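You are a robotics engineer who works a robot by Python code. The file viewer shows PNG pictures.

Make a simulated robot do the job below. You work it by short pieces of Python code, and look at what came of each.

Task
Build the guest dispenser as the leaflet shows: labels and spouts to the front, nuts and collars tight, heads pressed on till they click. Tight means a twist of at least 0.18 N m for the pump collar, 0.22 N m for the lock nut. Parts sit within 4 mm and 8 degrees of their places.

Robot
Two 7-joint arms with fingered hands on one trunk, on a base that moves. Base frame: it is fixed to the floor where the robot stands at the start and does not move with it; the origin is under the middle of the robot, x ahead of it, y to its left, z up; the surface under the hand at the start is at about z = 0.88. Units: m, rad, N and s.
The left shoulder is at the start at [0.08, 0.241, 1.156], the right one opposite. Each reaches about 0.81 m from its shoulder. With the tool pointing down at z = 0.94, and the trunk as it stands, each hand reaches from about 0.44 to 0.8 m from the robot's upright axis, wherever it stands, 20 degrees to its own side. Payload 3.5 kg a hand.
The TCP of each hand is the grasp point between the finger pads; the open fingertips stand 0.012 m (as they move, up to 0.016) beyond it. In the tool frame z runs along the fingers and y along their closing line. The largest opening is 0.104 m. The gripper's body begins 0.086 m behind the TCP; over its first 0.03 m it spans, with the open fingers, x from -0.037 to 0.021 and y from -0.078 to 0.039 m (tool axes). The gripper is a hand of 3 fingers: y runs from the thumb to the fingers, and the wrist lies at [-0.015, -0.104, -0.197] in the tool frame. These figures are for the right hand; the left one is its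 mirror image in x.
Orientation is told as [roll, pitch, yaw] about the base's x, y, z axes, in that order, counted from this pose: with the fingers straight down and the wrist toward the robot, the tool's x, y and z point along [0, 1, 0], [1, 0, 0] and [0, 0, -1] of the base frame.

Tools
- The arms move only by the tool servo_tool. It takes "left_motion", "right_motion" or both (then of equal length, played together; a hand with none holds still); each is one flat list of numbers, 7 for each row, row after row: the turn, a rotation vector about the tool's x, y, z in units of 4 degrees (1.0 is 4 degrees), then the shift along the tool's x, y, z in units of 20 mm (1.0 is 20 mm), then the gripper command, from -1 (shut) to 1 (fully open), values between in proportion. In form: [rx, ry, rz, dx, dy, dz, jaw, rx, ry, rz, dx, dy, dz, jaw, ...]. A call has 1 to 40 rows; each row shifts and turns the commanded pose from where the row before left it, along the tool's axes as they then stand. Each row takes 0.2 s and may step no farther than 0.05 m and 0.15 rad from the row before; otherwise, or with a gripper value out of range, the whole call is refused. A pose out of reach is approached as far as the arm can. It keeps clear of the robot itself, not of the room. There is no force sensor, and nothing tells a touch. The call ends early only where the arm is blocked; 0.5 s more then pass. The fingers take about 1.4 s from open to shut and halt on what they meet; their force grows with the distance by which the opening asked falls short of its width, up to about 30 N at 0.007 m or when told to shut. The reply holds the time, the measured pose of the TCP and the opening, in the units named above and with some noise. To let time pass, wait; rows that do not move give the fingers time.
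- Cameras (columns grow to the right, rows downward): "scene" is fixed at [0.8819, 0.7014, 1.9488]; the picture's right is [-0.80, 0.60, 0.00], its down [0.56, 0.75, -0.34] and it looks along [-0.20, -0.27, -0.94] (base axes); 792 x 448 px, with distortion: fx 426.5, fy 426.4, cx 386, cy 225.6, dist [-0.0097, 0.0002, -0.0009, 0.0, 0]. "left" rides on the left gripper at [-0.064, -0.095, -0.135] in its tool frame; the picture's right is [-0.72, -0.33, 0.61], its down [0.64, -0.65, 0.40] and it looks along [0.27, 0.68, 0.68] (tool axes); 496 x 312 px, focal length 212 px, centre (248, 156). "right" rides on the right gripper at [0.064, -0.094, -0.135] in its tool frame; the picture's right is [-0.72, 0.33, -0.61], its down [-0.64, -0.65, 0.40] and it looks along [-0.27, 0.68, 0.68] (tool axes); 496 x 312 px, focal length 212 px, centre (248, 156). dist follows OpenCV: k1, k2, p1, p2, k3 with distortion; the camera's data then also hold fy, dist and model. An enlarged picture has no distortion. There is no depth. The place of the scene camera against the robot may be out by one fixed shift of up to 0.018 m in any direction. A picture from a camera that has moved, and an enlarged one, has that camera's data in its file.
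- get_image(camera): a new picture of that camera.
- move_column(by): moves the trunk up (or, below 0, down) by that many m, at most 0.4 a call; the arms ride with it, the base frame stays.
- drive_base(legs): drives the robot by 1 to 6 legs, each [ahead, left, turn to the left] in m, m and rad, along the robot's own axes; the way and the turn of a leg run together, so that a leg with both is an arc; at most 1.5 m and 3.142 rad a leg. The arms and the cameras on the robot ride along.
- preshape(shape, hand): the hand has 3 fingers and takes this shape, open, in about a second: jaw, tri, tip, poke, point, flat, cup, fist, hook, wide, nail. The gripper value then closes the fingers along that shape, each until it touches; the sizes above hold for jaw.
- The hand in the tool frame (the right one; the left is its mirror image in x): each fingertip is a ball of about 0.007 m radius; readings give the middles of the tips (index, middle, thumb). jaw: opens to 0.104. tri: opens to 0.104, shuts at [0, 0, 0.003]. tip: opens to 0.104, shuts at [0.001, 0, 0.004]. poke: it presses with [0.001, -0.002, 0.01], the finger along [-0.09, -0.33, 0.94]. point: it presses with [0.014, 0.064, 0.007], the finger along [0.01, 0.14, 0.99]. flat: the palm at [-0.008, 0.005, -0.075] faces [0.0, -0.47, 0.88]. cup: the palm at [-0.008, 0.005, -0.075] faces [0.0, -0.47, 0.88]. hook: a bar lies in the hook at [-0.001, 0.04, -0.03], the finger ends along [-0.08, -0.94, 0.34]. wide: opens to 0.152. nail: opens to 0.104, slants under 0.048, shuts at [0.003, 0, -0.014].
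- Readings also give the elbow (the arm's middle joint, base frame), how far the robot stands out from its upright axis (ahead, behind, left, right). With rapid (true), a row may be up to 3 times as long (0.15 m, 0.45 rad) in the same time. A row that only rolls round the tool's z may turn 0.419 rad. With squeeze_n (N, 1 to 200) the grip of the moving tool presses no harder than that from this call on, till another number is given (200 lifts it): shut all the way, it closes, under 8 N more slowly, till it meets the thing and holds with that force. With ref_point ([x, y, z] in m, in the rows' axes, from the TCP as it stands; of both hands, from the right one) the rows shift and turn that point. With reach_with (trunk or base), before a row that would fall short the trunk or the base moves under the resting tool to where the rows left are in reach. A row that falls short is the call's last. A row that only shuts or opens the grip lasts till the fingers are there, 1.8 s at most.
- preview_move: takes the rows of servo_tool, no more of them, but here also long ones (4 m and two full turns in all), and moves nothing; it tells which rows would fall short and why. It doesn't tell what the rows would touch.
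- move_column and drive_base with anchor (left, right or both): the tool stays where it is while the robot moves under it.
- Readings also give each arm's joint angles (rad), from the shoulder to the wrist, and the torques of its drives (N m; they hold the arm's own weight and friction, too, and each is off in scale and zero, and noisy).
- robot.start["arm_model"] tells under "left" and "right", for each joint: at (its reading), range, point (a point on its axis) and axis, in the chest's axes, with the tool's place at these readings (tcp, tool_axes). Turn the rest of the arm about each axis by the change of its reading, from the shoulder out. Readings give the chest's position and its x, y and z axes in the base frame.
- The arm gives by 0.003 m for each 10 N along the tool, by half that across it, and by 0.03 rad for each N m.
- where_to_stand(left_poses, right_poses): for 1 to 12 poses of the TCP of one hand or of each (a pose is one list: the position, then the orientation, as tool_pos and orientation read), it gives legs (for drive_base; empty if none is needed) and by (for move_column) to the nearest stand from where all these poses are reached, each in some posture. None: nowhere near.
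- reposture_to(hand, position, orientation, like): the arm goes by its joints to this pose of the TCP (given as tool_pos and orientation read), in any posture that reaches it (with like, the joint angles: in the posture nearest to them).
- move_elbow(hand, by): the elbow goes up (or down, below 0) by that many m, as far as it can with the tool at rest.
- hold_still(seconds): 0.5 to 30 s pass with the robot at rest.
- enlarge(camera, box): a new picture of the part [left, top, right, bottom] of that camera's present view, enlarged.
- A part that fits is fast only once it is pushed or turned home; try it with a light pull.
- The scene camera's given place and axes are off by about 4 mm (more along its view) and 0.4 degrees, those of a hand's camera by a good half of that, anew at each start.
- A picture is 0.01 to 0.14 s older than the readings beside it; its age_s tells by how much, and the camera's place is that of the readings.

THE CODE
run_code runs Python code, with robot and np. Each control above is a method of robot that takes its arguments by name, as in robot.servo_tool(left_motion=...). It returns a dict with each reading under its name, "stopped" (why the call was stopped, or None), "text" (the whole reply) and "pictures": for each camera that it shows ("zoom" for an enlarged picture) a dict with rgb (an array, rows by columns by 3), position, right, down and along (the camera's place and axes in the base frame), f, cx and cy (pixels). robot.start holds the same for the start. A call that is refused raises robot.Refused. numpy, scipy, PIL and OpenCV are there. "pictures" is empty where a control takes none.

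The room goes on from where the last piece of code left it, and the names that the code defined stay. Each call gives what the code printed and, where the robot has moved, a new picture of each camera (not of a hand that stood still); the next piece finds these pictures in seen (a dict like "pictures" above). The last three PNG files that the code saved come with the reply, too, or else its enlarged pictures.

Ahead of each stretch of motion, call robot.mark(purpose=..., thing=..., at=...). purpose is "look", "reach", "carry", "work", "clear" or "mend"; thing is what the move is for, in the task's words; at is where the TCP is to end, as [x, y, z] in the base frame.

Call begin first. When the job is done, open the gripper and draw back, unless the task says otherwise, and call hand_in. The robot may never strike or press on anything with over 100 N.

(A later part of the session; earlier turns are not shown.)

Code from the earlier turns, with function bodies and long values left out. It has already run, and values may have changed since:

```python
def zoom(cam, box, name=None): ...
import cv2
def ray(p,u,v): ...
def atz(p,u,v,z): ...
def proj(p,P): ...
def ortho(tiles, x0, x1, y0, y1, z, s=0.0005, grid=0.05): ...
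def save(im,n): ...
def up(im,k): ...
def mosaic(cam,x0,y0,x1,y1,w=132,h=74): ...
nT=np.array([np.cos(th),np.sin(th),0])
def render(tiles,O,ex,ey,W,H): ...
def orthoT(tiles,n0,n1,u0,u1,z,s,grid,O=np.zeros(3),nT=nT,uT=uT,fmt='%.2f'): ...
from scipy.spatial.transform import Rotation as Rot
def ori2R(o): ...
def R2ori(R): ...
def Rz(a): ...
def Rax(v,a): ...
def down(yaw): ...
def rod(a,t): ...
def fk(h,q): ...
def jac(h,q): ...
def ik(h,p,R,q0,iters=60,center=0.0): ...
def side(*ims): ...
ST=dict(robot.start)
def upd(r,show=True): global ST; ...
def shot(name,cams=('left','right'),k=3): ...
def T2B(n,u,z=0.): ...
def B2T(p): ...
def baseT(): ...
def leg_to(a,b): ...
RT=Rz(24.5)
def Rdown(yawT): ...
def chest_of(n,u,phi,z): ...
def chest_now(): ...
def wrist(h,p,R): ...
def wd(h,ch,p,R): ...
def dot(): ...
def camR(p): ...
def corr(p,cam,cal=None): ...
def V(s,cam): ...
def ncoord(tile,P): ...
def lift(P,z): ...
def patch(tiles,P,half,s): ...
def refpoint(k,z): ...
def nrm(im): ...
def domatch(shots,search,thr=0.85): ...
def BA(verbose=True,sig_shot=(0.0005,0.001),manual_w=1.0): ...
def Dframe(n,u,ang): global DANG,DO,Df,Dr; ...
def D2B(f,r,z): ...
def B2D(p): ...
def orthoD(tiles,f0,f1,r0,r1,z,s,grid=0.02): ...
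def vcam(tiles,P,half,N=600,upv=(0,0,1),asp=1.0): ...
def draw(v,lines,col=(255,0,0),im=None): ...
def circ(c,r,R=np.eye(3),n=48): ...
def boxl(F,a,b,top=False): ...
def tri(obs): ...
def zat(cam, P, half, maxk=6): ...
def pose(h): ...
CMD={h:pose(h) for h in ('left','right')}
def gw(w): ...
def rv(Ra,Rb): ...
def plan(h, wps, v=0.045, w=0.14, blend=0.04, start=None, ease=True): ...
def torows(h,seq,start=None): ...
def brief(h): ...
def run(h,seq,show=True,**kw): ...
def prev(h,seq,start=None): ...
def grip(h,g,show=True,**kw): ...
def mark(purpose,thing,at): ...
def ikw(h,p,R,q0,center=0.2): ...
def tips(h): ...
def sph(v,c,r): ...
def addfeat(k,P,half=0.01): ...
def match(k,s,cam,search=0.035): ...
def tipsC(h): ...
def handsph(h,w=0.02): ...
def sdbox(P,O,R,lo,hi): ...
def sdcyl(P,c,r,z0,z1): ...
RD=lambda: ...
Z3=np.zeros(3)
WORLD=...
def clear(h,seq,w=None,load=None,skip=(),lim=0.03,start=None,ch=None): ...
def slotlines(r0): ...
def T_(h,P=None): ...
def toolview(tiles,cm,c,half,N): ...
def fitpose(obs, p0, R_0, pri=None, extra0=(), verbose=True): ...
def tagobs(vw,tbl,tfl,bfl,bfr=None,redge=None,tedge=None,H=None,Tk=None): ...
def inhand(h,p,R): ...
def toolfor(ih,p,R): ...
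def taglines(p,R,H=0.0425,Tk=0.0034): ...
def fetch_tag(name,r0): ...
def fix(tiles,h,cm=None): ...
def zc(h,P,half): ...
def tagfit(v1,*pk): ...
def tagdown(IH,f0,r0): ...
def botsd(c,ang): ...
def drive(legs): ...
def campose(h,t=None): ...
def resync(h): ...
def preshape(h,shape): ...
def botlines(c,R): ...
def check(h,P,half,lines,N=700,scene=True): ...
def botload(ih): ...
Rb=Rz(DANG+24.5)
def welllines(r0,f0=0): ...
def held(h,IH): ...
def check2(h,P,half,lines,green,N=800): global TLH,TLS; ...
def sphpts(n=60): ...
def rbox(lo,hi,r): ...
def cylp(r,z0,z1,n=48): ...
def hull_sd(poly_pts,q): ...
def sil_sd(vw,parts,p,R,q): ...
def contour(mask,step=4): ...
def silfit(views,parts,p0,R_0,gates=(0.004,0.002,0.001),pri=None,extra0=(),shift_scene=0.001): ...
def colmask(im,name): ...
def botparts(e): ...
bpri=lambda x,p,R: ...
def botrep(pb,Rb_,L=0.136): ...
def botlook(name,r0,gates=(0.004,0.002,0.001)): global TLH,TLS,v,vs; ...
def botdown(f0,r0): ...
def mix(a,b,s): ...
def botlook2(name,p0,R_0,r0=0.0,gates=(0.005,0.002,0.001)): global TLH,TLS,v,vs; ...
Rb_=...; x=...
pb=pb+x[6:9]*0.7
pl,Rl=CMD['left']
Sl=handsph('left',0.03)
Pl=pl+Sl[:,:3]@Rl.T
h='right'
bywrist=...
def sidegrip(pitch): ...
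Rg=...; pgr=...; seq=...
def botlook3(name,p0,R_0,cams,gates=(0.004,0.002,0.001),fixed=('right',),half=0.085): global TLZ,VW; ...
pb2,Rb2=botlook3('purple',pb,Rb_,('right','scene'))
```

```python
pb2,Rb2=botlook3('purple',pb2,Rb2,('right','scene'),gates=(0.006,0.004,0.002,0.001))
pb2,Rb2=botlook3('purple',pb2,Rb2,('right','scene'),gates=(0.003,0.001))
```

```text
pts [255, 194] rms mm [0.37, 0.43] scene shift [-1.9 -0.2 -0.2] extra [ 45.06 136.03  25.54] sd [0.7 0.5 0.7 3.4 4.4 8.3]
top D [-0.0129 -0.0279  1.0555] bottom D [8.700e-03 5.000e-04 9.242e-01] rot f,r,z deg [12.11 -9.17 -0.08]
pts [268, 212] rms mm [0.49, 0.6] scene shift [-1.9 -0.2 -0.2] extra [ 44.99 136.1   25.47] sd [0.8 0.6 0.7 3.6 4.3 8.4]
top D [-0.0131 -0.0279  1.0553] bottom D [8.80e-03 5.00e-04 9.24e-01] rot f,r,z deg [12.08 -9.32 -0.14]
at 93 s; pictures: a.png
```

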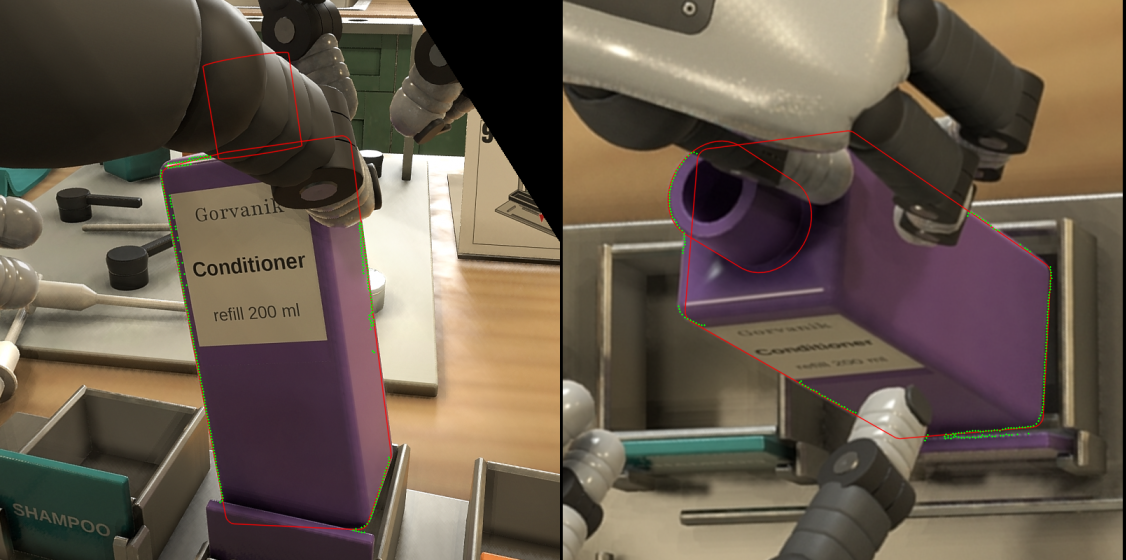

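```python
Rg=Rb2@sidegrip(30); pgr=pb2+Rb2@[0.002,0.0005,-0.066]
WORLD['botpurple']=lambda P,pb=pb2,Rb_=Rb2:sdbox(P,pb,Rb_,(-0.0225,-0.0225,-0.136),(0.0225,0.0225,-0.026))
seq=plan(h,[(pgr-0.035*Rg[:,2],Rg,None,0.02),(pgr,None,gw(0.07),0.02)],blend=0.01); clear(h,seq); r=prev(h,seq); assert 'every row is in reach' in r['text']
run(h,seq+[(pgr,Rg,-1)],squeeze_n=14); print(ST['right_fingertips']); brief('left'); print(ST['left_fingertips'])
pb3,Rb3=botlook3('purple',pb2,Rb2,('right','scene'),gates=(0.006,0.003,0.001))
```

```text
clear: {'lefthand': (19, 4, 'z-0.02'), 'botpurple': (12, 4, 'z-0.02')} wrist dist 0.44..0.48 rows 4
4 rows: every row is in reach
right fingertips at the last pose, as now bent (base frame): [[0.816, 0.317, 0.975], [0.807, 0.311, 0.988], [0.786, 0.402, 1.0]]
t 96.1 right T [ 0.8798 -0.0064  0.9917] D [ 1.000e-04 -1.370e-02  9.917e-01] oriT [-50.5  11.9 -96.8] w 0.0411 | err mm [ 0.7 -0.1 -0.4] deg [-0.15 -0.13 -0.13] 
   q [1.262, -0.026, -1.443, 1.395, 1.265, -0.731, -1.442] tq [12.79, -4.17, 5.41, 2.2, -0.08, 0.85, 0.01] el [1.29 0.15 1.14] chest z 1.2574 stopped: None
[[0.0064, 0.0268, 0.0043], [-0.0107, 0.0273, 0.0038], [0.0008, -0.0277, 0.0029]]
t 96.1 left T [0.864  0.0185 1.0455] D [-0.0188  0.0089  1.0455] oriT [-8.5 -4.1 73.9] w 0.0121 | err mm [1.2 0.2 1.5] deg [ 0.36 -0.01 -0.03] 
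   q [0.887, 0.86, -0.572, 1.791, 1.485, -1.34, -0.251] tq [6.9, 5.43, 3.5, 1.21, 0.47, -0.17, 0.01] el [ 0.83 -0.34  1.13] chest z 1.2574 stopped: None
[[-0.0083, 0.0128, 0.0042], [0.0089, 0.0132, 0.0039], [0.0, -0.013, 0.0021]]
pts [211, 193] rms mm [0.34, 0.6] scene shift [0.5 0.5 0. ] extra [ 45.39 135.87  25.48] sd [ 0.5  0.4  0.3  3.8  4.8 10.4]
top D [-0.0154 -0.0277  1.0534] bottom D [5.60e-03 1.00e-04 9.22e-01] rot f,r,z deg [12.1  -8.63 -3.13]
at 96 s; pictures: scene, right, a.png
```

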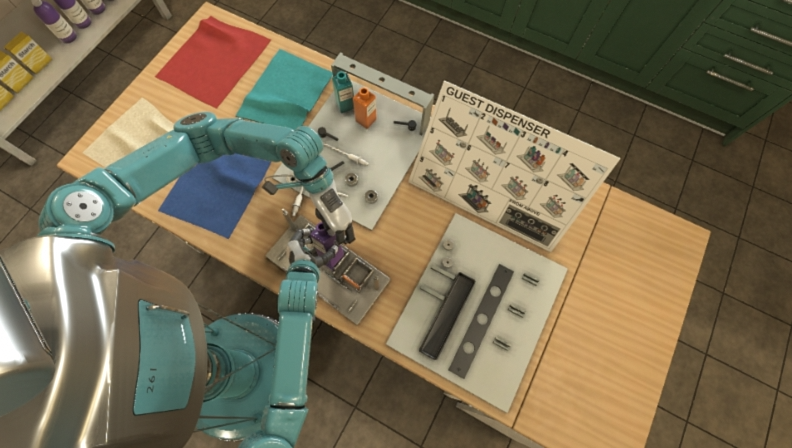

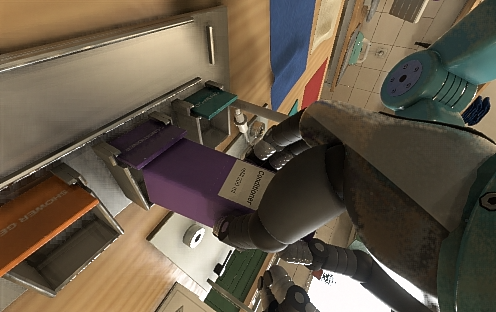

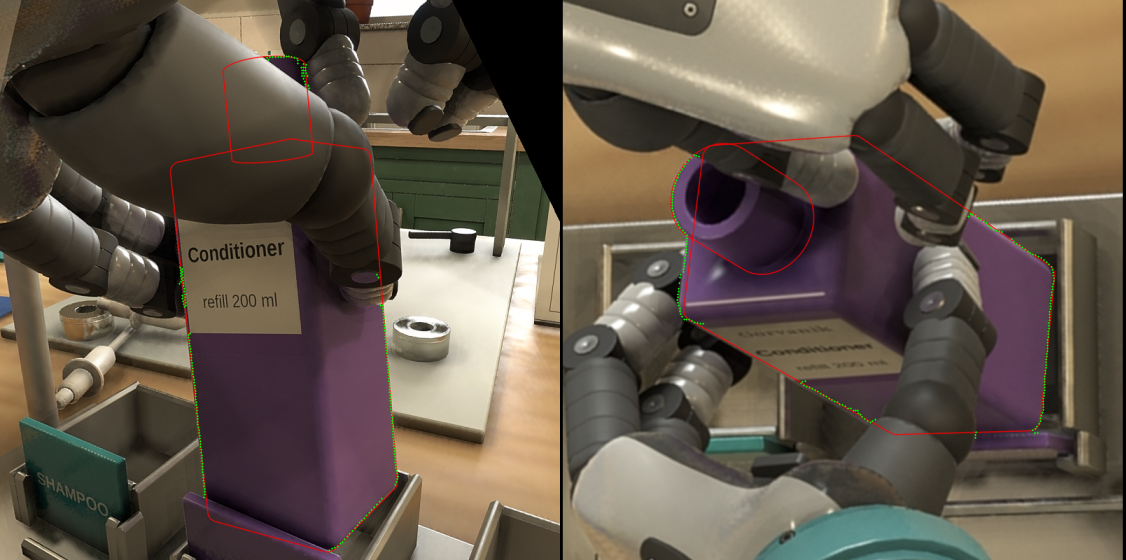

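```python
del WORLD['lefthand']
def Ry_(a): return Rot.from_euler('y',a,degrees=True).as_matrix()
def Rx_(a): return Rot.from_euler('x',a,degrees=True).as_matrix()
def handobs(hh,w):
    p,R=CMD[hh]; S=handsph(hh,w); Pp=p+S[:,:3]@R.T
    return lambda P:(np.linalg.norm(P[:,None]-Pp[None],axis=2)-S[:,3]).min(1)
WORLD['righthand']=handobs('right',0.042)
h='left'
RO=Rdown(82.2)@Ry_(33); cO=T2B(0.480,-0.1263,1.025); pO=cO+Rz(82.2+24.5)@[0,-0.004,-0.040]; print(B2T(pO))
preO=pO-0.07*RO[:,2]
p,R=CMD[h]
seq=plan(h,[(p+[0,0,0.05]-0.015*Df,None,None,0.03),(T2B(0.70,-0.06,1.10),mix((p,R),(p,RO),0.5)[1],gw(0.04)),(preO,RO,gw(0.062))],blend=0.03)
clear(h,seq); r=prev(h,seq)
s2=plan(h,[(pO,None,gw(0.062))],start=seq[-1][:2]); clear(h,s2,w=0.062,start=seq[-1][:2]); prev(h,seq+s2)
assert 'every row is in reach' in r['text']
mark('reach','orange bottle',pO)
run(h,seq); print(ST['left_fingertips']); del WORLD['righthand']
pb3,Rb3=botlook3('purple',pb3,Rb3,('right','scene'),gates=(0.004,0.002,0.001))
```

```text
[ 0.48396299 -0.12684286  0.985     ]
clear: {'botpurple': (3, 1, 'z0.00'), 'righthand': (24, 1, 'z0.00')} wrist dist 0.41..0.51 rows 12
12 rows: every row is in reach
left fingertips at the last pose, as now bent (base frame): [[0.533, 0.111, 1.03], [0.519, 0.107, 1.039], [0.535, 0.085, 1.036]]
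clear: {'botorange': (8, 4, 'z0.00'), 'botteal': (8, 4, 'z-0.01')} wrist dist 0.52..0.56 rows 4
16 rows: every row is in reach
left fingertips at the last pose, as now bent (base frame): [[0.497, 0.101, 0.971], [0.483, 0.097, 0.98], [0.499, 0.074, 0.977]]
t 99.0 left T [ 0.5227 -0.1325  1.0382] D [-0.3372 -0.1856  1.0382] oriT [32.7 -0.2 82.5] w 0.0633 | err mm [ 1.  -0.5 -5.5] deg [ 0.3  -0.21  0.27] 
   q [0.782, 1.124, -0.354, 1.197, 1.412, -0.998, -1.222] tq [8.76, 13.86, 6.88, 1.78, 0.36, 0.43, 0.1] el [ 0.82 -0.41  1.17] chest z 1.2574 stopped: None
[[-0.0091, 0.0381, 0.004], [0.0083, 0.0382, 0.0039], [-0.0001, -0.0383, 0.0035]]
pts [225, 288] rms mm [0.31, 0.52] scene shift [ 0.3  0.4 -0. ] extra [ 45.38 135.96  25.06] sd [0.4 0.5 0.2 5.2 4.3 9.1]
top D [-0.017  -0.0281  1.0534] bottom D [6.300e-03 8.000e-04 9.226e-01] rot f,r,z deg [12.58 -9.62 -2.63]
at 99 s; pictures: scene, left, a.png
```

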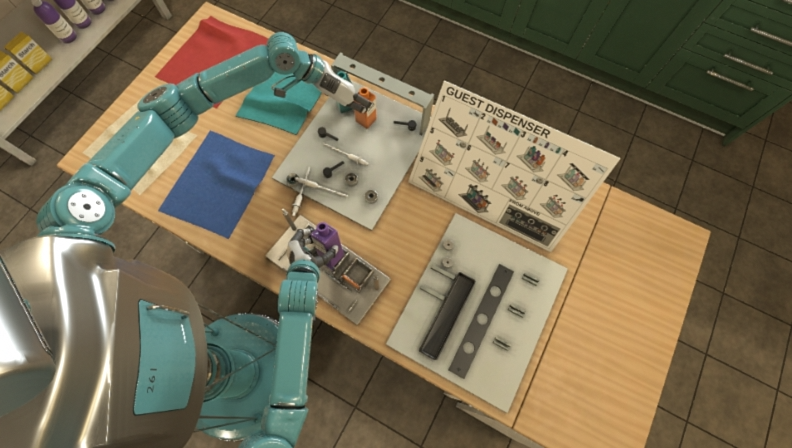

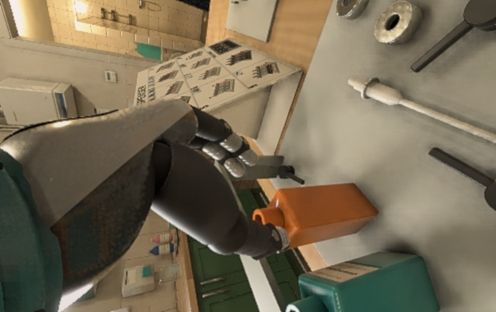

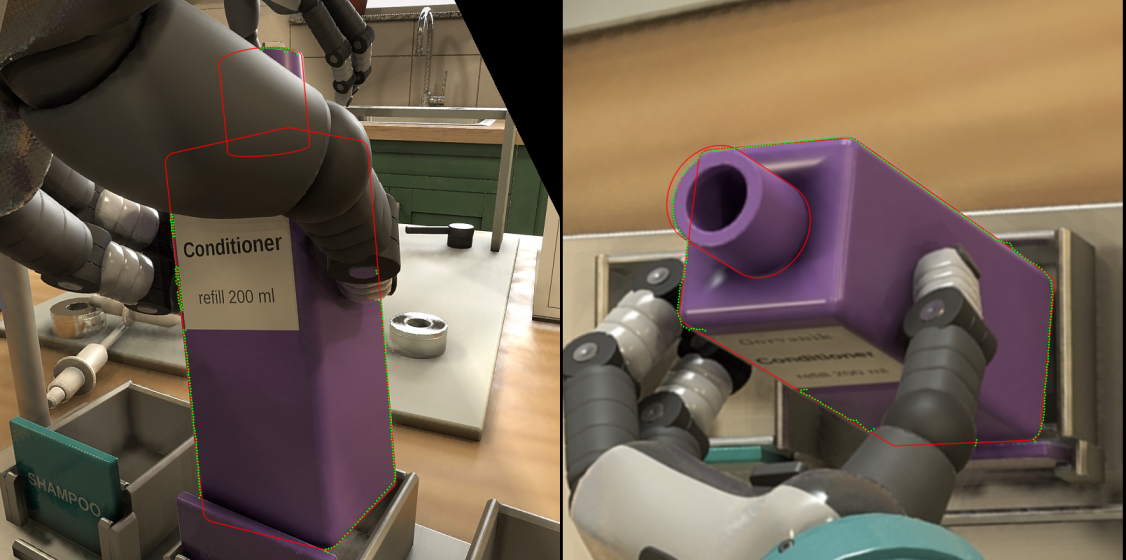

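```python
resync('left'); h='right'; del WORLD['botpurple']
IH=inhand(h,pb3,Rb3)
mark('mend','purple bottle',toolfor(IH,D2B(0,0,1.028),Rb)[0])
Rmid=mix((Z3,Rb3),(Z3,Rb),0.4)[1]
seq=plan(h,[(*toolfor(IH,D2B(0.002,0.0005,0.932)+Rmid[:,2]*0.136,Rmid),None,0.012),(*toolfor(IH,D2B(-0.001,0,0.9275+0.136),Rb),None,0.012)],blend=0.004,w=0.08)
clear(h,seq,w=0.042,load=botload(IH)); r=prev(h,seq); assert 'every row is in reach' in r['text']
run(h,seq); print(ST['right_fingertips'])
pb,Rb_=botlook3('purple',*held(h,IH),('right','scene'),gates=(0.004,0.002,0.001))
save(side(*[orthoD(TLZ[c],-0.04,0.045,-0.041,0.041,0.922,0.00012,0.012) for c in TLZ]),'b.png')
```

```text
tcp vs cam [ 2.  -1.   0.4] [-0.07 -0.12 -0.1 ]
clear: {'table': (26, 1, 'load'), 'plate': (23, 1, 'load'), 'wells': (-7, 1, 'load'), 'tags': (-2, 1, 'load')} wrist dist 0.48..0.48 rows 5
5 rows: every row is in reach
right fingertips at the last pose, as now bent (base frame): [[0.811, 0.348, 0.991], [0.803, 0.345, 1.006], [0.791, 0.399, 0.997]]
t 100.4 right T [0.8841 0.0073 0.9988] D [2.700e-03 5.000e-04 9.988e-01] oriT [-60.6  -0.5 -94.8] w 0.0409 | err mm [-1.8 -0.3  0.1] deg [-0.18 -0.02  0.28] 
   q [1.093, 0.089, -1.304, 1.408, 1.567, -0.59, -1.885] tq [12.24, -4.29, 4.96, 4.01, 0.25, 0.88, -0.08] el [1.33 0.15 1.1 ] chest z 1.2574 stopped: None
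[[0.0064, 0.0268, 0.0043], [-0.0111, 0.0272, 0.0043], [0.0008, -0.0277, 0.0029]]
pts [247, 243] rms mm [0.31, 0.26] scene shift [-0.8 -0.7 -0. ] extra [ 45.35 135.55  26.02] sd [0.4 0.5 0.2 4.5 2.4 6.9]
top D [-1.6000e-03 -2.0000e-04  1.0636e+00] bottom D [-6.000e-04  1.000e-04  9.281e-01] rot f,r,z deg [ 0.11 -0.45  0.58]
at 100 s; pictures: scene, right, a.png, b.png
```

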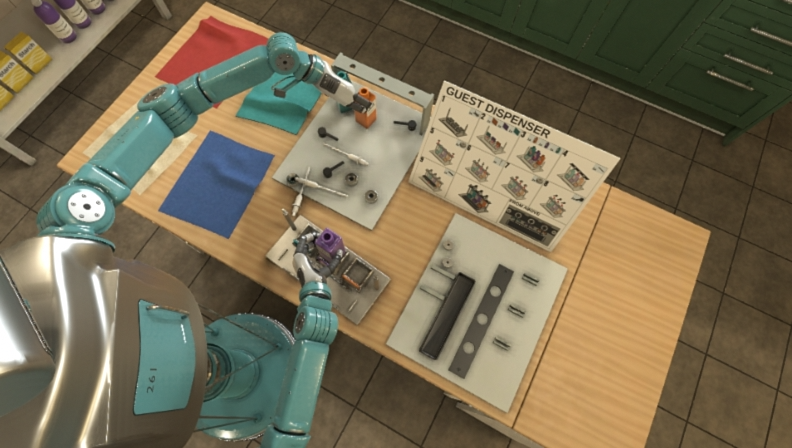

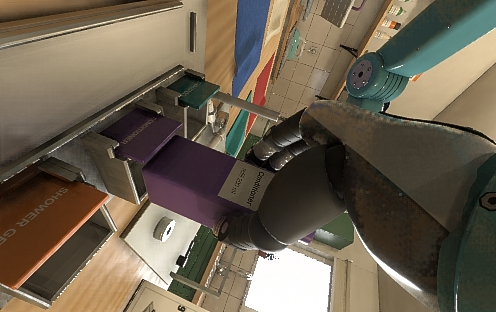

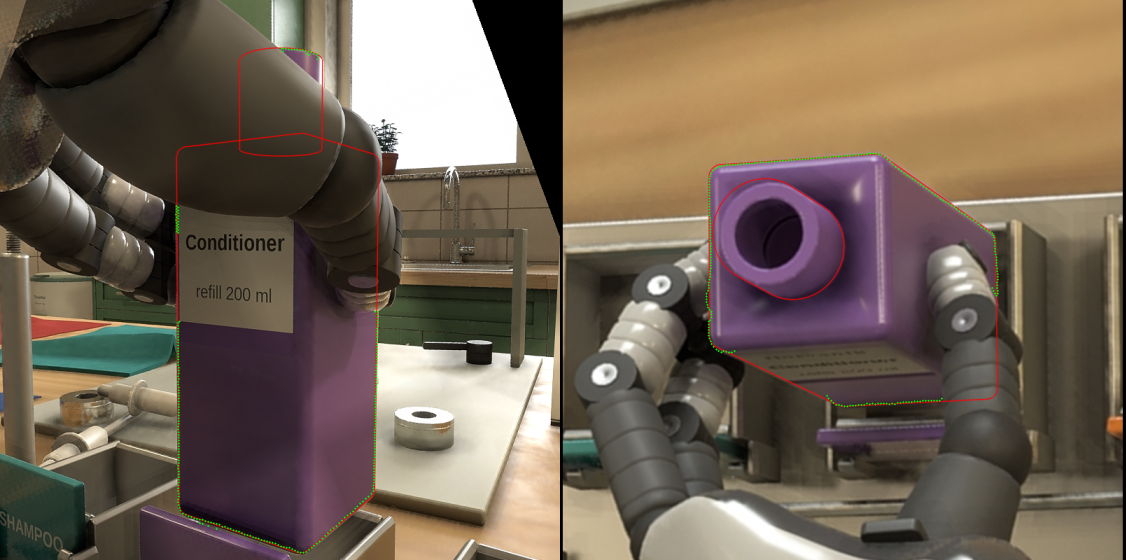

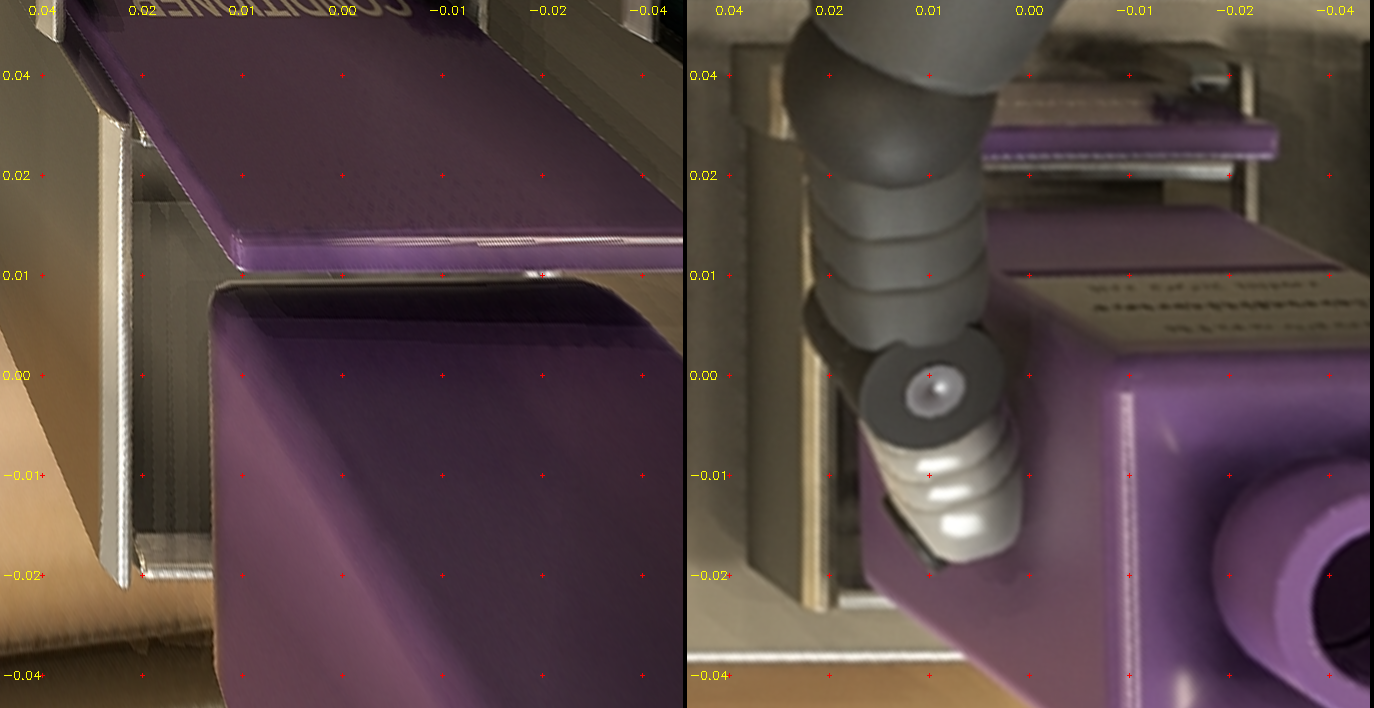

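```python
IH=inhand(h,pb,Rb_)
def tq(h): return np.array(ST[h+'_joint torques'])
def wrench(h,dt):
    ch=chest_now(); p,R,J,_=jac(h,np.array(ST[h+'_joint angles'])); W=np.diag(1/np.array([0.9,1.2,0.7,0.8,0.15,0.2,0.06]))
    A=W@(-J.T); w=np.linalg.solve(A.T@A+np.diag([1e-4]*3+[4,4,0.05]),A.T@W@dt); return (ch[1]@w[:3]).round(1),(ch[1]@w[3:]).round(2)
t0=tq(h)
seq=plan(h,[(*toolfor(IH,D2B(0,-0.0002,0.9245+0.136),Rb),None,0.004),(*toolfor(IH,D2B(0,-0.0002,0.9155+0.136),Rb),None,0.005)],blend=0.001)
run(h,seq); print(ST['right_fingertips'],'force on tool',wrench(h,tq(h)-t0))
pb,Rb_=botlook3('purple',*held(h,IH),('right','scene'),gates=(0.004,0.002,0.001))
save(side(*[orthoD(TLZ[c],-0.04,0.045,-0.041,0.041,0.920,0.00016,0.012) for c in TLZ]),'b.png')
```

```text
t 101.5 right T [0.8862 0.0075 0.9865] D [0.0047 0.001  0.9865] oriT [-61.   -0.3 -95.6] w 0.0409 | err mm [-0.8  0.3  0. ] deg [ 0.05 -0.05  0.06] 
   q [1.065, 0.091, -1.312, 1.405, 1.548, -0.564, -1.895] tq [12.44, -4.09, 4.85, 4.21, 0.12, 0.81, 0.01] el [1.34 0.15 1.09] chest z 1.2574 stopped: None
[[0.0064, 0.0268, 0.0043], [-0.0111, 0.0272, 0.0043], [0.0008, -0.0277, 0.0029]] force on tool (array([-2. , -0.3, -0.7]), array([-0.28, -0.02,  0.51]))
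pts [214, 240] rms mm [0.35, 0.44] scene shift [-0.8 -0.8  0.1] extra [ 45.26 135.73  25.99] sd [0.4 0.5 0.3 5.4 3.2 8.1]
top D [ 9.0000e-04 -4.0000e-04  1.0516e+00] bottom D [-1.000e-03 -8.000e-04  9.159e-01] rot f,r,z deg [-0.2   0.83 -0.94]
at 102 s; pictures: scene, right, a.png, b.png
```

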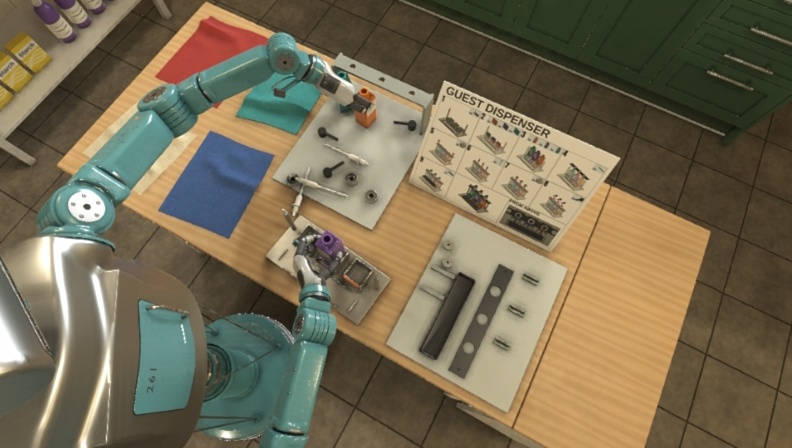

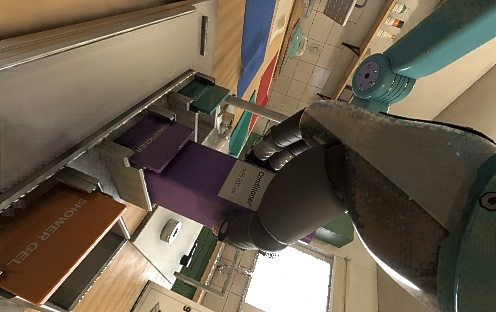

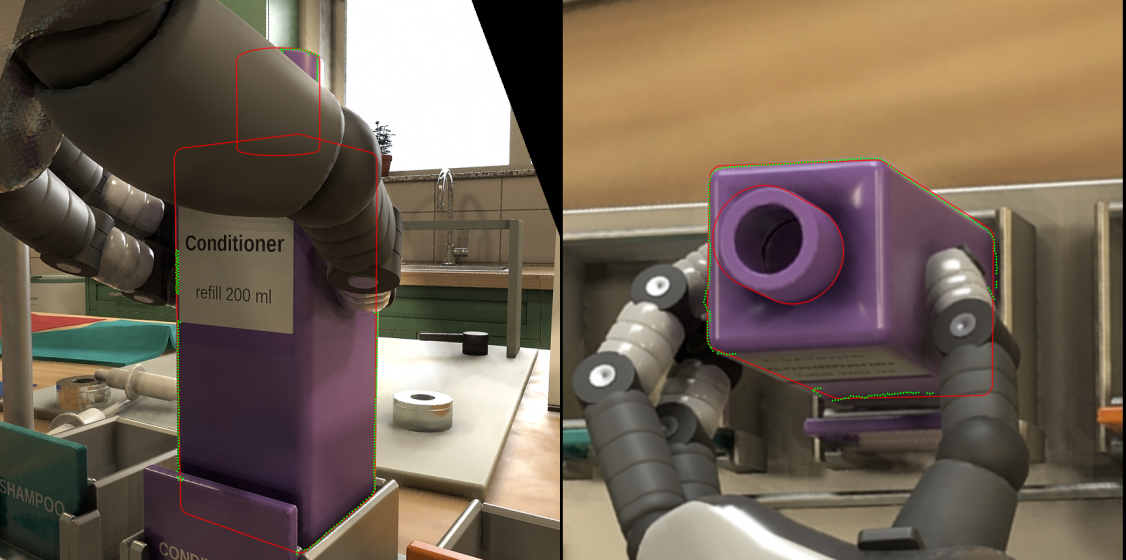

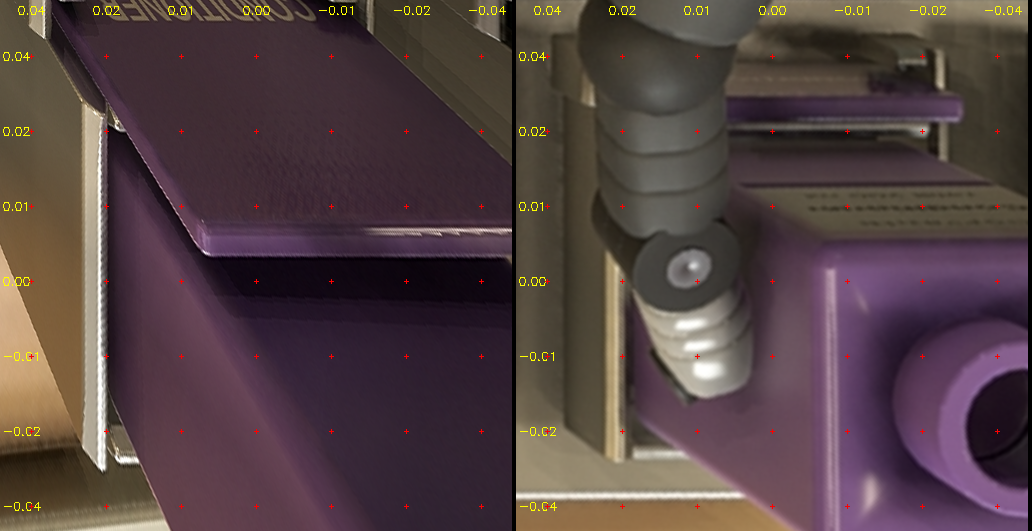

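```python
t0=tq(h)
seq=plan(h,[(*toolfor(IH,D2B(-0.0003,-0.0002,0.8915+0.136),Rb),None,0.009)])
run(h,seq); F=wrench(h,tq(h)-t0); print(ST['right_fingertips'],'force on tool',F)
assert abs(F[0][2])<12
mark('clear','purple bottle',D2B(0.14,0.07,1.06))
grip(h,gw(0.068),show=False)
p,R=CMD[h]
seq=plan(h,[(p-0.075*R[:,2],None,None,0.03),(D2B(0.14,0.07,1.06),None,None)],blend=0.03); clear(h,seq); r=prev(h,seq); assert 'every row is in reach' in r['text']
run(h,seq)
pbP,RbP=botlook3('purple',D2B(0,0,1.027),Rb,('right','scene'),gates=(0.003,0.001))
```

```text
t 102.7 right T [0.884  0.0052 0.9617] D [ 0.0029 -0.0016  0.9617] oriT [-61.   -0.3 -95.6] w 0.0406 | err mm [-2.7 -2.1 -0.8] deg [ 0.05 -0.05  0.06] 
   q [1.03, 0.073, -1.326, 1.344, 1.599, -0.539, -1.993] tq [12.7, -5.38, 4.43, 3.66, 0.17, 0.79, -0.02] el [1.33 0.14 1.08] chest z 1.2571 stopped: None
[[0.0064, 0.0268, 0.0043], [-0.0111, 0.0272, 0.0043], [0.0008, -0.0277, 0.0029]] force on tool (array([4.5, 2.5, 1.9]), array([ 0.08,  0.23, -0.47]))
clear: {'wells': (28, 1, 'z0.00'), 'tags': (20, 1, 'z-0.01')} wrist dist 0.36..0.48 rows 7
7 rows: every row is in reach
right fingertips at the last pose, as now bent (base frame): [[0.925, 0.44, 1.053], [0.916, 0.438, 1.069], [0.896, 0.518, 1.059]]
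t 105.9 right T [1.0294 0.0565 1.062 ] D [0.1402 0.0684 1.062 ] oriT [-61.   -0.3 -95.6] w 0.0672 | err mm [ 0.  -1.7  2. ] deg [ 0.05 -0.05  0.06] 
   q [1.136, 0.613, -1.251, 2.021, 1.574, -0.618, -1.66] tq [11.19, -0.43, 4.8, 2.27, 0.08, 0.77, 0.04] el [1.47 0.23 1.13] chest z 1.256 stopped: None
pts [280, 222] rms mm [0.28, 0.24] scene shift [-0.1 -0.3  0.4] extra [ 45.29 136.1   25.9 ] sd [0.8 0.9 0.6 3.7 2.3 6.8]
top D [-0.002  -0.0025  1.0268] bottom D [ 4.000e-04 -1.300e-03  8.908e-01] rot f,r,z deg [ 0.48 -0.98  1.05]
at 106 s; pictures: scene, right, a.png
```

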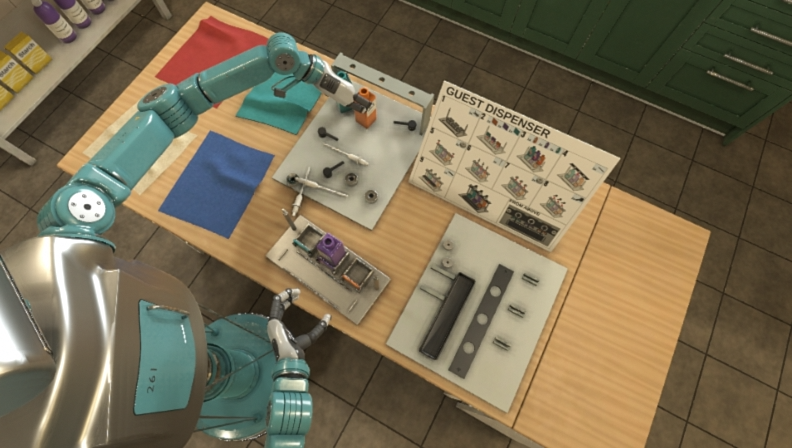

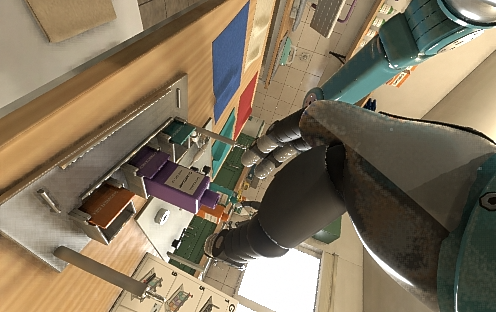

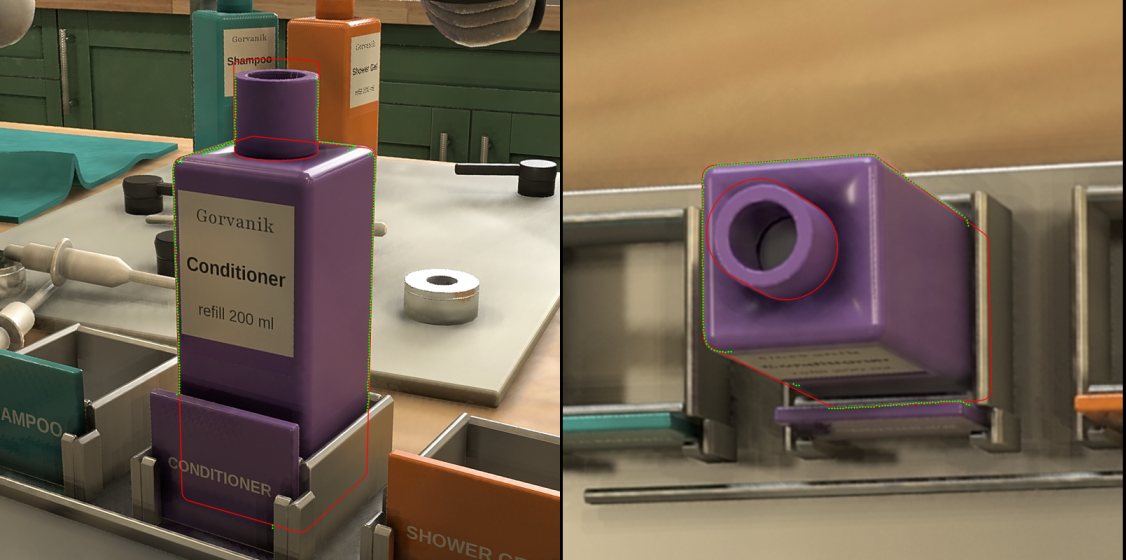

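```python
WORLD['botpurple']=botsd(D2B(0,0,0),DANG)
h='left'
def botlook3(name,p0,R_0,cams,gates=(0.004,0.002,0.001),half=0.085,sd=0.0005,dims=(0.0452,0.136,0.0235),zmin=None):
    global VW,TLZ
    P=p0-R_0[:,2]*0.065; VW={}; TLZ={}
    for c in cams:
        TLZ[c]=zat(c,P,half*1.1)
        if c!='scene': TLZ[c]=fix(TLZ[c],c)
        VW[c]=vcam(TLZ[c],P,half if c!='scene' else 0.07,800,upv=-Df if c=='scene' else (0,0,1))
    pb,Rb_,x,ims=silfit([(w,contour(colmask(w['rgb'],name))) for w in VW.values()],botparts,p0,R_0,gates=gates,pri=lambda x,p,R:[(x[9]-dims[0])/0.0003,(x[10]-dims[1])/sd,(x[11]-dims[2])/sd],extra0=dims,shift_scene=0.0015)
    botrep(pb,Rb_,x[10]); im=side(*ims); save(cv2.resize(im,None,fx=0.65,fy=0.65,interpolation=cv2.INTER_AREA),'a.png'); return pb,Rb_
pbO,RbO=botlook3('orange',cO,Rz(82.2+24.5),('left','scene'),sd=0.002); print(B2T(pbO).round(4),np.degrees(Rot.from_matrix(RT.T@RbO).as_euler('xyz')).round(1))
```

```text
pts [221, 127] rms mm [0.25, 0.35] scene shift [ 0.  -1.   0.3] extra [ 45.03 134.24  22.09] sd [ 1.1  0.3  0.6  3.2  4.6 12.1]
top D [-0.3802 -0.1846  1.0233] bottom D [-0.3806 -0.1861  0.8891] rot f,r,z deg [-0.37  0.61 88.45]
[ 0.4802 -0.1259  1.0233] [ 0.1  0.6 80.9]
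at 106 s; pictures: a.png
```

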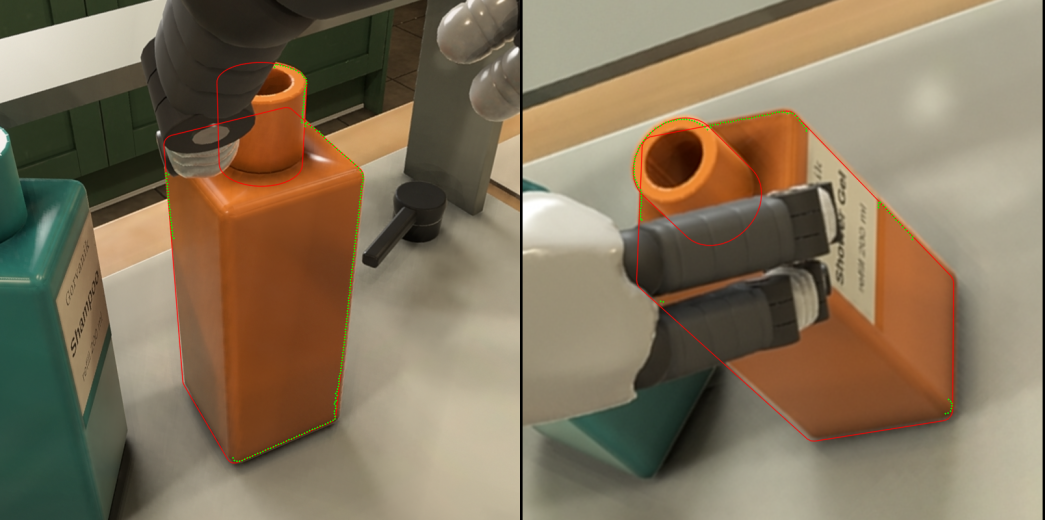

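```python
BL=0.1345
def botload(ih):
    return np.array([np.r_[ih[0]+ih[1]@np.array([x,y,z]),0.002] for x in(-0.021,0.021) for y in (-0.021,0.021) for z in(-0.1325,-0.1,-0.06,-0.025)])
cO=T2B(0.4802,-0.1261,1.0237); RbO=Rz(81.8+24.5); RO=Rdown(81.8)@Ry_(33); pO=cO+RbO@[0,-0.003,-0.039]
mark('reach','orange bottle',pO)
seq=plan(h,[(pO-0.04*RO[:,2],RO,None,0.03),(pO,RO,None,0.022)],blend=0.01); clear(h,seq); r=prev(h,seq); assert 'every row is in reach' in r['text']
run(h,seq)
mark('carry','orange bottle',D2B(0,0.075,0.986))
grip(h,-1,squeeze_n=14); print(ST['left_fingertips'])
del WORLD['botorange']; WORLD['righthand']=handobs('right',0.068)
IH=inhand(h,cO,RbO)
ph,Rh=toolfor(IH,D2B(-0.001,0.078,0.9275+BL),Rb)
seq=plan(h,[(pO+[0,0,0.055]+0.006*nT,None,None,0.03),(T2B(0.62,-0.06,1.045),Rz(-30)@RO,None),(T2B(0.80,0.075,1.045),Rh,None),(ph+[0,0,0.02],Rh,None,0.035),(ph,None,None,0.015)],blend=0.03)
clear(h,seq,w=0.042,load=botload(IH)); r=prev(h,seq)
```

```text
clear: {'botorange': (8, 3, 'z0.00'), 'botteal': (7, 4, 'z-0.01')} wrist dist 0.52..0.56 rows 4
4 rows: every row is in reach
left fingertips at the last pose, as now bent (base frame): [[0.489, 0.124, 0.976], [0.476, 0.12, 0.985], [0.504, 0.049, 0.982]]
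t 107.2 left T [ 0.4873 -0.1254  0.9842] D [-0.3733 -0.1831  0.9842] oriT [33.1  0.  81.6] w 0.0632 | err mm [ 4.1  1.2 -0.5] deg [-0.02  0.06 -0.19] 
   q [0.927, 0.951, -0.379, 0.813, 1.415, -0.976, -1.545] tq [10.09, 11.73, 5.02, 2.49, 0.59, 0.34, 0.1] el [ 0.82 -0.36  1.15] chest z 1.2561 stopped: None
t 108.8 left T [ 0.4872 -0.1255  0.984 ] D [-0.3734 -0.1833  0.984 ] oriT [33.1  0.  81.6] w 0.0411 | err mm [ 4.   1.  -0.7] deg [-0.02  0.06 -0.19] 
   q [0.925, 0.951, -0.379, 0.813, 1.414, -0.974, -1.543] tq [10.58, 11.05, 5.2, 2.53, 0.69, 0.3, 0.06] el [ 0.82 -0.36  1.15] chest z 1.256 stopped: None
[[-0.0087, 0.0258, 0.004], [0.0087, 0.0257, 0.0036], [-0.0002, -0.0306, 0.0034]]
clear: {'table': (3, 1, 'load'), 'wells': (5, 18, 'load'), 'rack': (13, 1, 'load'), 'botteal': (14, 1, 'z-0.01'), 'tags': (5, 18, 'load'), 'botpurple': (23, 15, 'load')} wrist dist 0.48..0.55 rows 18
18 rows: every row is in reach
left fingertips at the last pose, as now bent (base frame): [[0.807, 0.446, 1.014], [0.802, 0.46, 1.024], [0.751, 0.436, 1.02]]
at 109 s; pictures: scene, left
```

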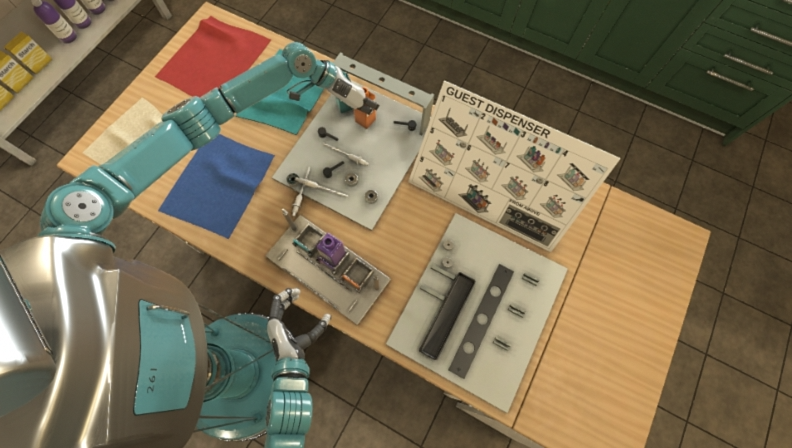

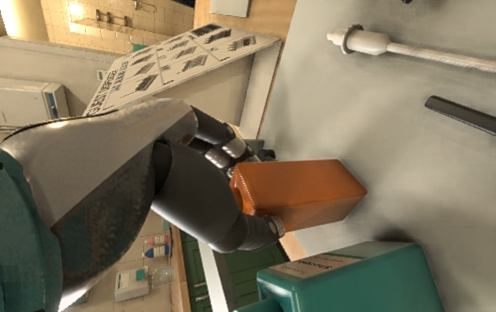

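```python
DIM=(0.0452,BL,0.0222)
pb,Rb_=botlook3('orange',cO,RbO,('left',),dims=DIM,sd=0.0003,gates=(0.005,0.002,0.001))
IH=inhand(h,pb,Rb_); print((IH[0]*1000).round(1), (inhand(h,cO,RbO)[0]*1000).round(1))
IH=(IH[0],inhand(h,cO,RbO)[1])
ph,Rh=toolfor(IH,D2B(-0.0015,0.078,0.9285+BL),Rb)
seq=plan(h,[(pO+[0,0,0.055]+0.006*nT,None,None,0.03),(T2B(0.62,-0.06,1.045),Rz(-30)@RO,None),(T2B(0.80,0.075,1.045),Rh,None),(ph+[0,0,0.02],Rh,None,0.035),(ph,None,None,0.015)],blend=0.03)
r=prev(h,seq); assert 'every row is in reach' in r['text']
run(h,seq); print(ST['left_fingertips'])
pb,Rb_=botlook3('orange',*held(h,IH),('left','scene','right'),dims=DIM,sd=0.0003,gates=(0.005,0.002,0.001))
save(side(*[orthoD(TLZ[c],-0.04,0.045,0.078-0.041,0.078+0.041,0.920,0.00015,0.006) for c in TLZ]),'b.png')
```

```text
pts [173] rms mm [0.28] scene shift [ 0. -0. -0.] extra [ 45.12 134.52  22.18] sd [ 2.5  1.4  0.9 12.1 17.  20. ]
top D [-0.3833 -0.184   1.0233] bottom D [-0.3816 -0.1848  0.8888] rot f,r,z deg [-0.83 -0.31 91.73]
[ 26.2   0.8 -29. ] [ 23.8   0.  -31.1]
18 rows: every row is in reach
left fingertips at the last pose, as now bent (base frame): [[0.806, 0.443, 1.016], [0.802, 0.457, 1.025], [0.751, 0.433, 1.021]]
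t 113.0 left T [0.894  0.0775 1.024 ] D [0.0033 0.0714 1.024 ] oriT [33.1 -0.1 -7.6] w 0.0394 | err mm [ 5.4 -1.2 -0.4] deg [ 0.07 -0.04 -0.05] 
   q [0.993, 0.6, -0.639, 1.45, 1.716, -1.592, -1.915] tq [12.18, 3.08, 6.6, 1.72, 1.08, 0.17, -0.02] el [ 0.85 -0.26  1.11] chest z 1.2582 stopped: None
[[-0.0087, 0.0258, 0.004], [0.0087, 0.0257, 0.0036], [-0.0001, -0.0306, 0.0038]]
pts [178, 165, 249] rms mm [0.35, 0.32, 0.64] scene shift [ 4.2  1.1 -1.1] extra [ 45.06 134.69  22.22] sd [0.2 0.5 0.2 4.3 2.5 6.7]
top D [-0.0034  0.0769  1.0606] bottom D [-0.0029  0.0741  0.926 ] rot f,r,z deg [-1.19 -0.23 -0.62]
at 113 s; pictures: scene, left, a.png, b.png
```

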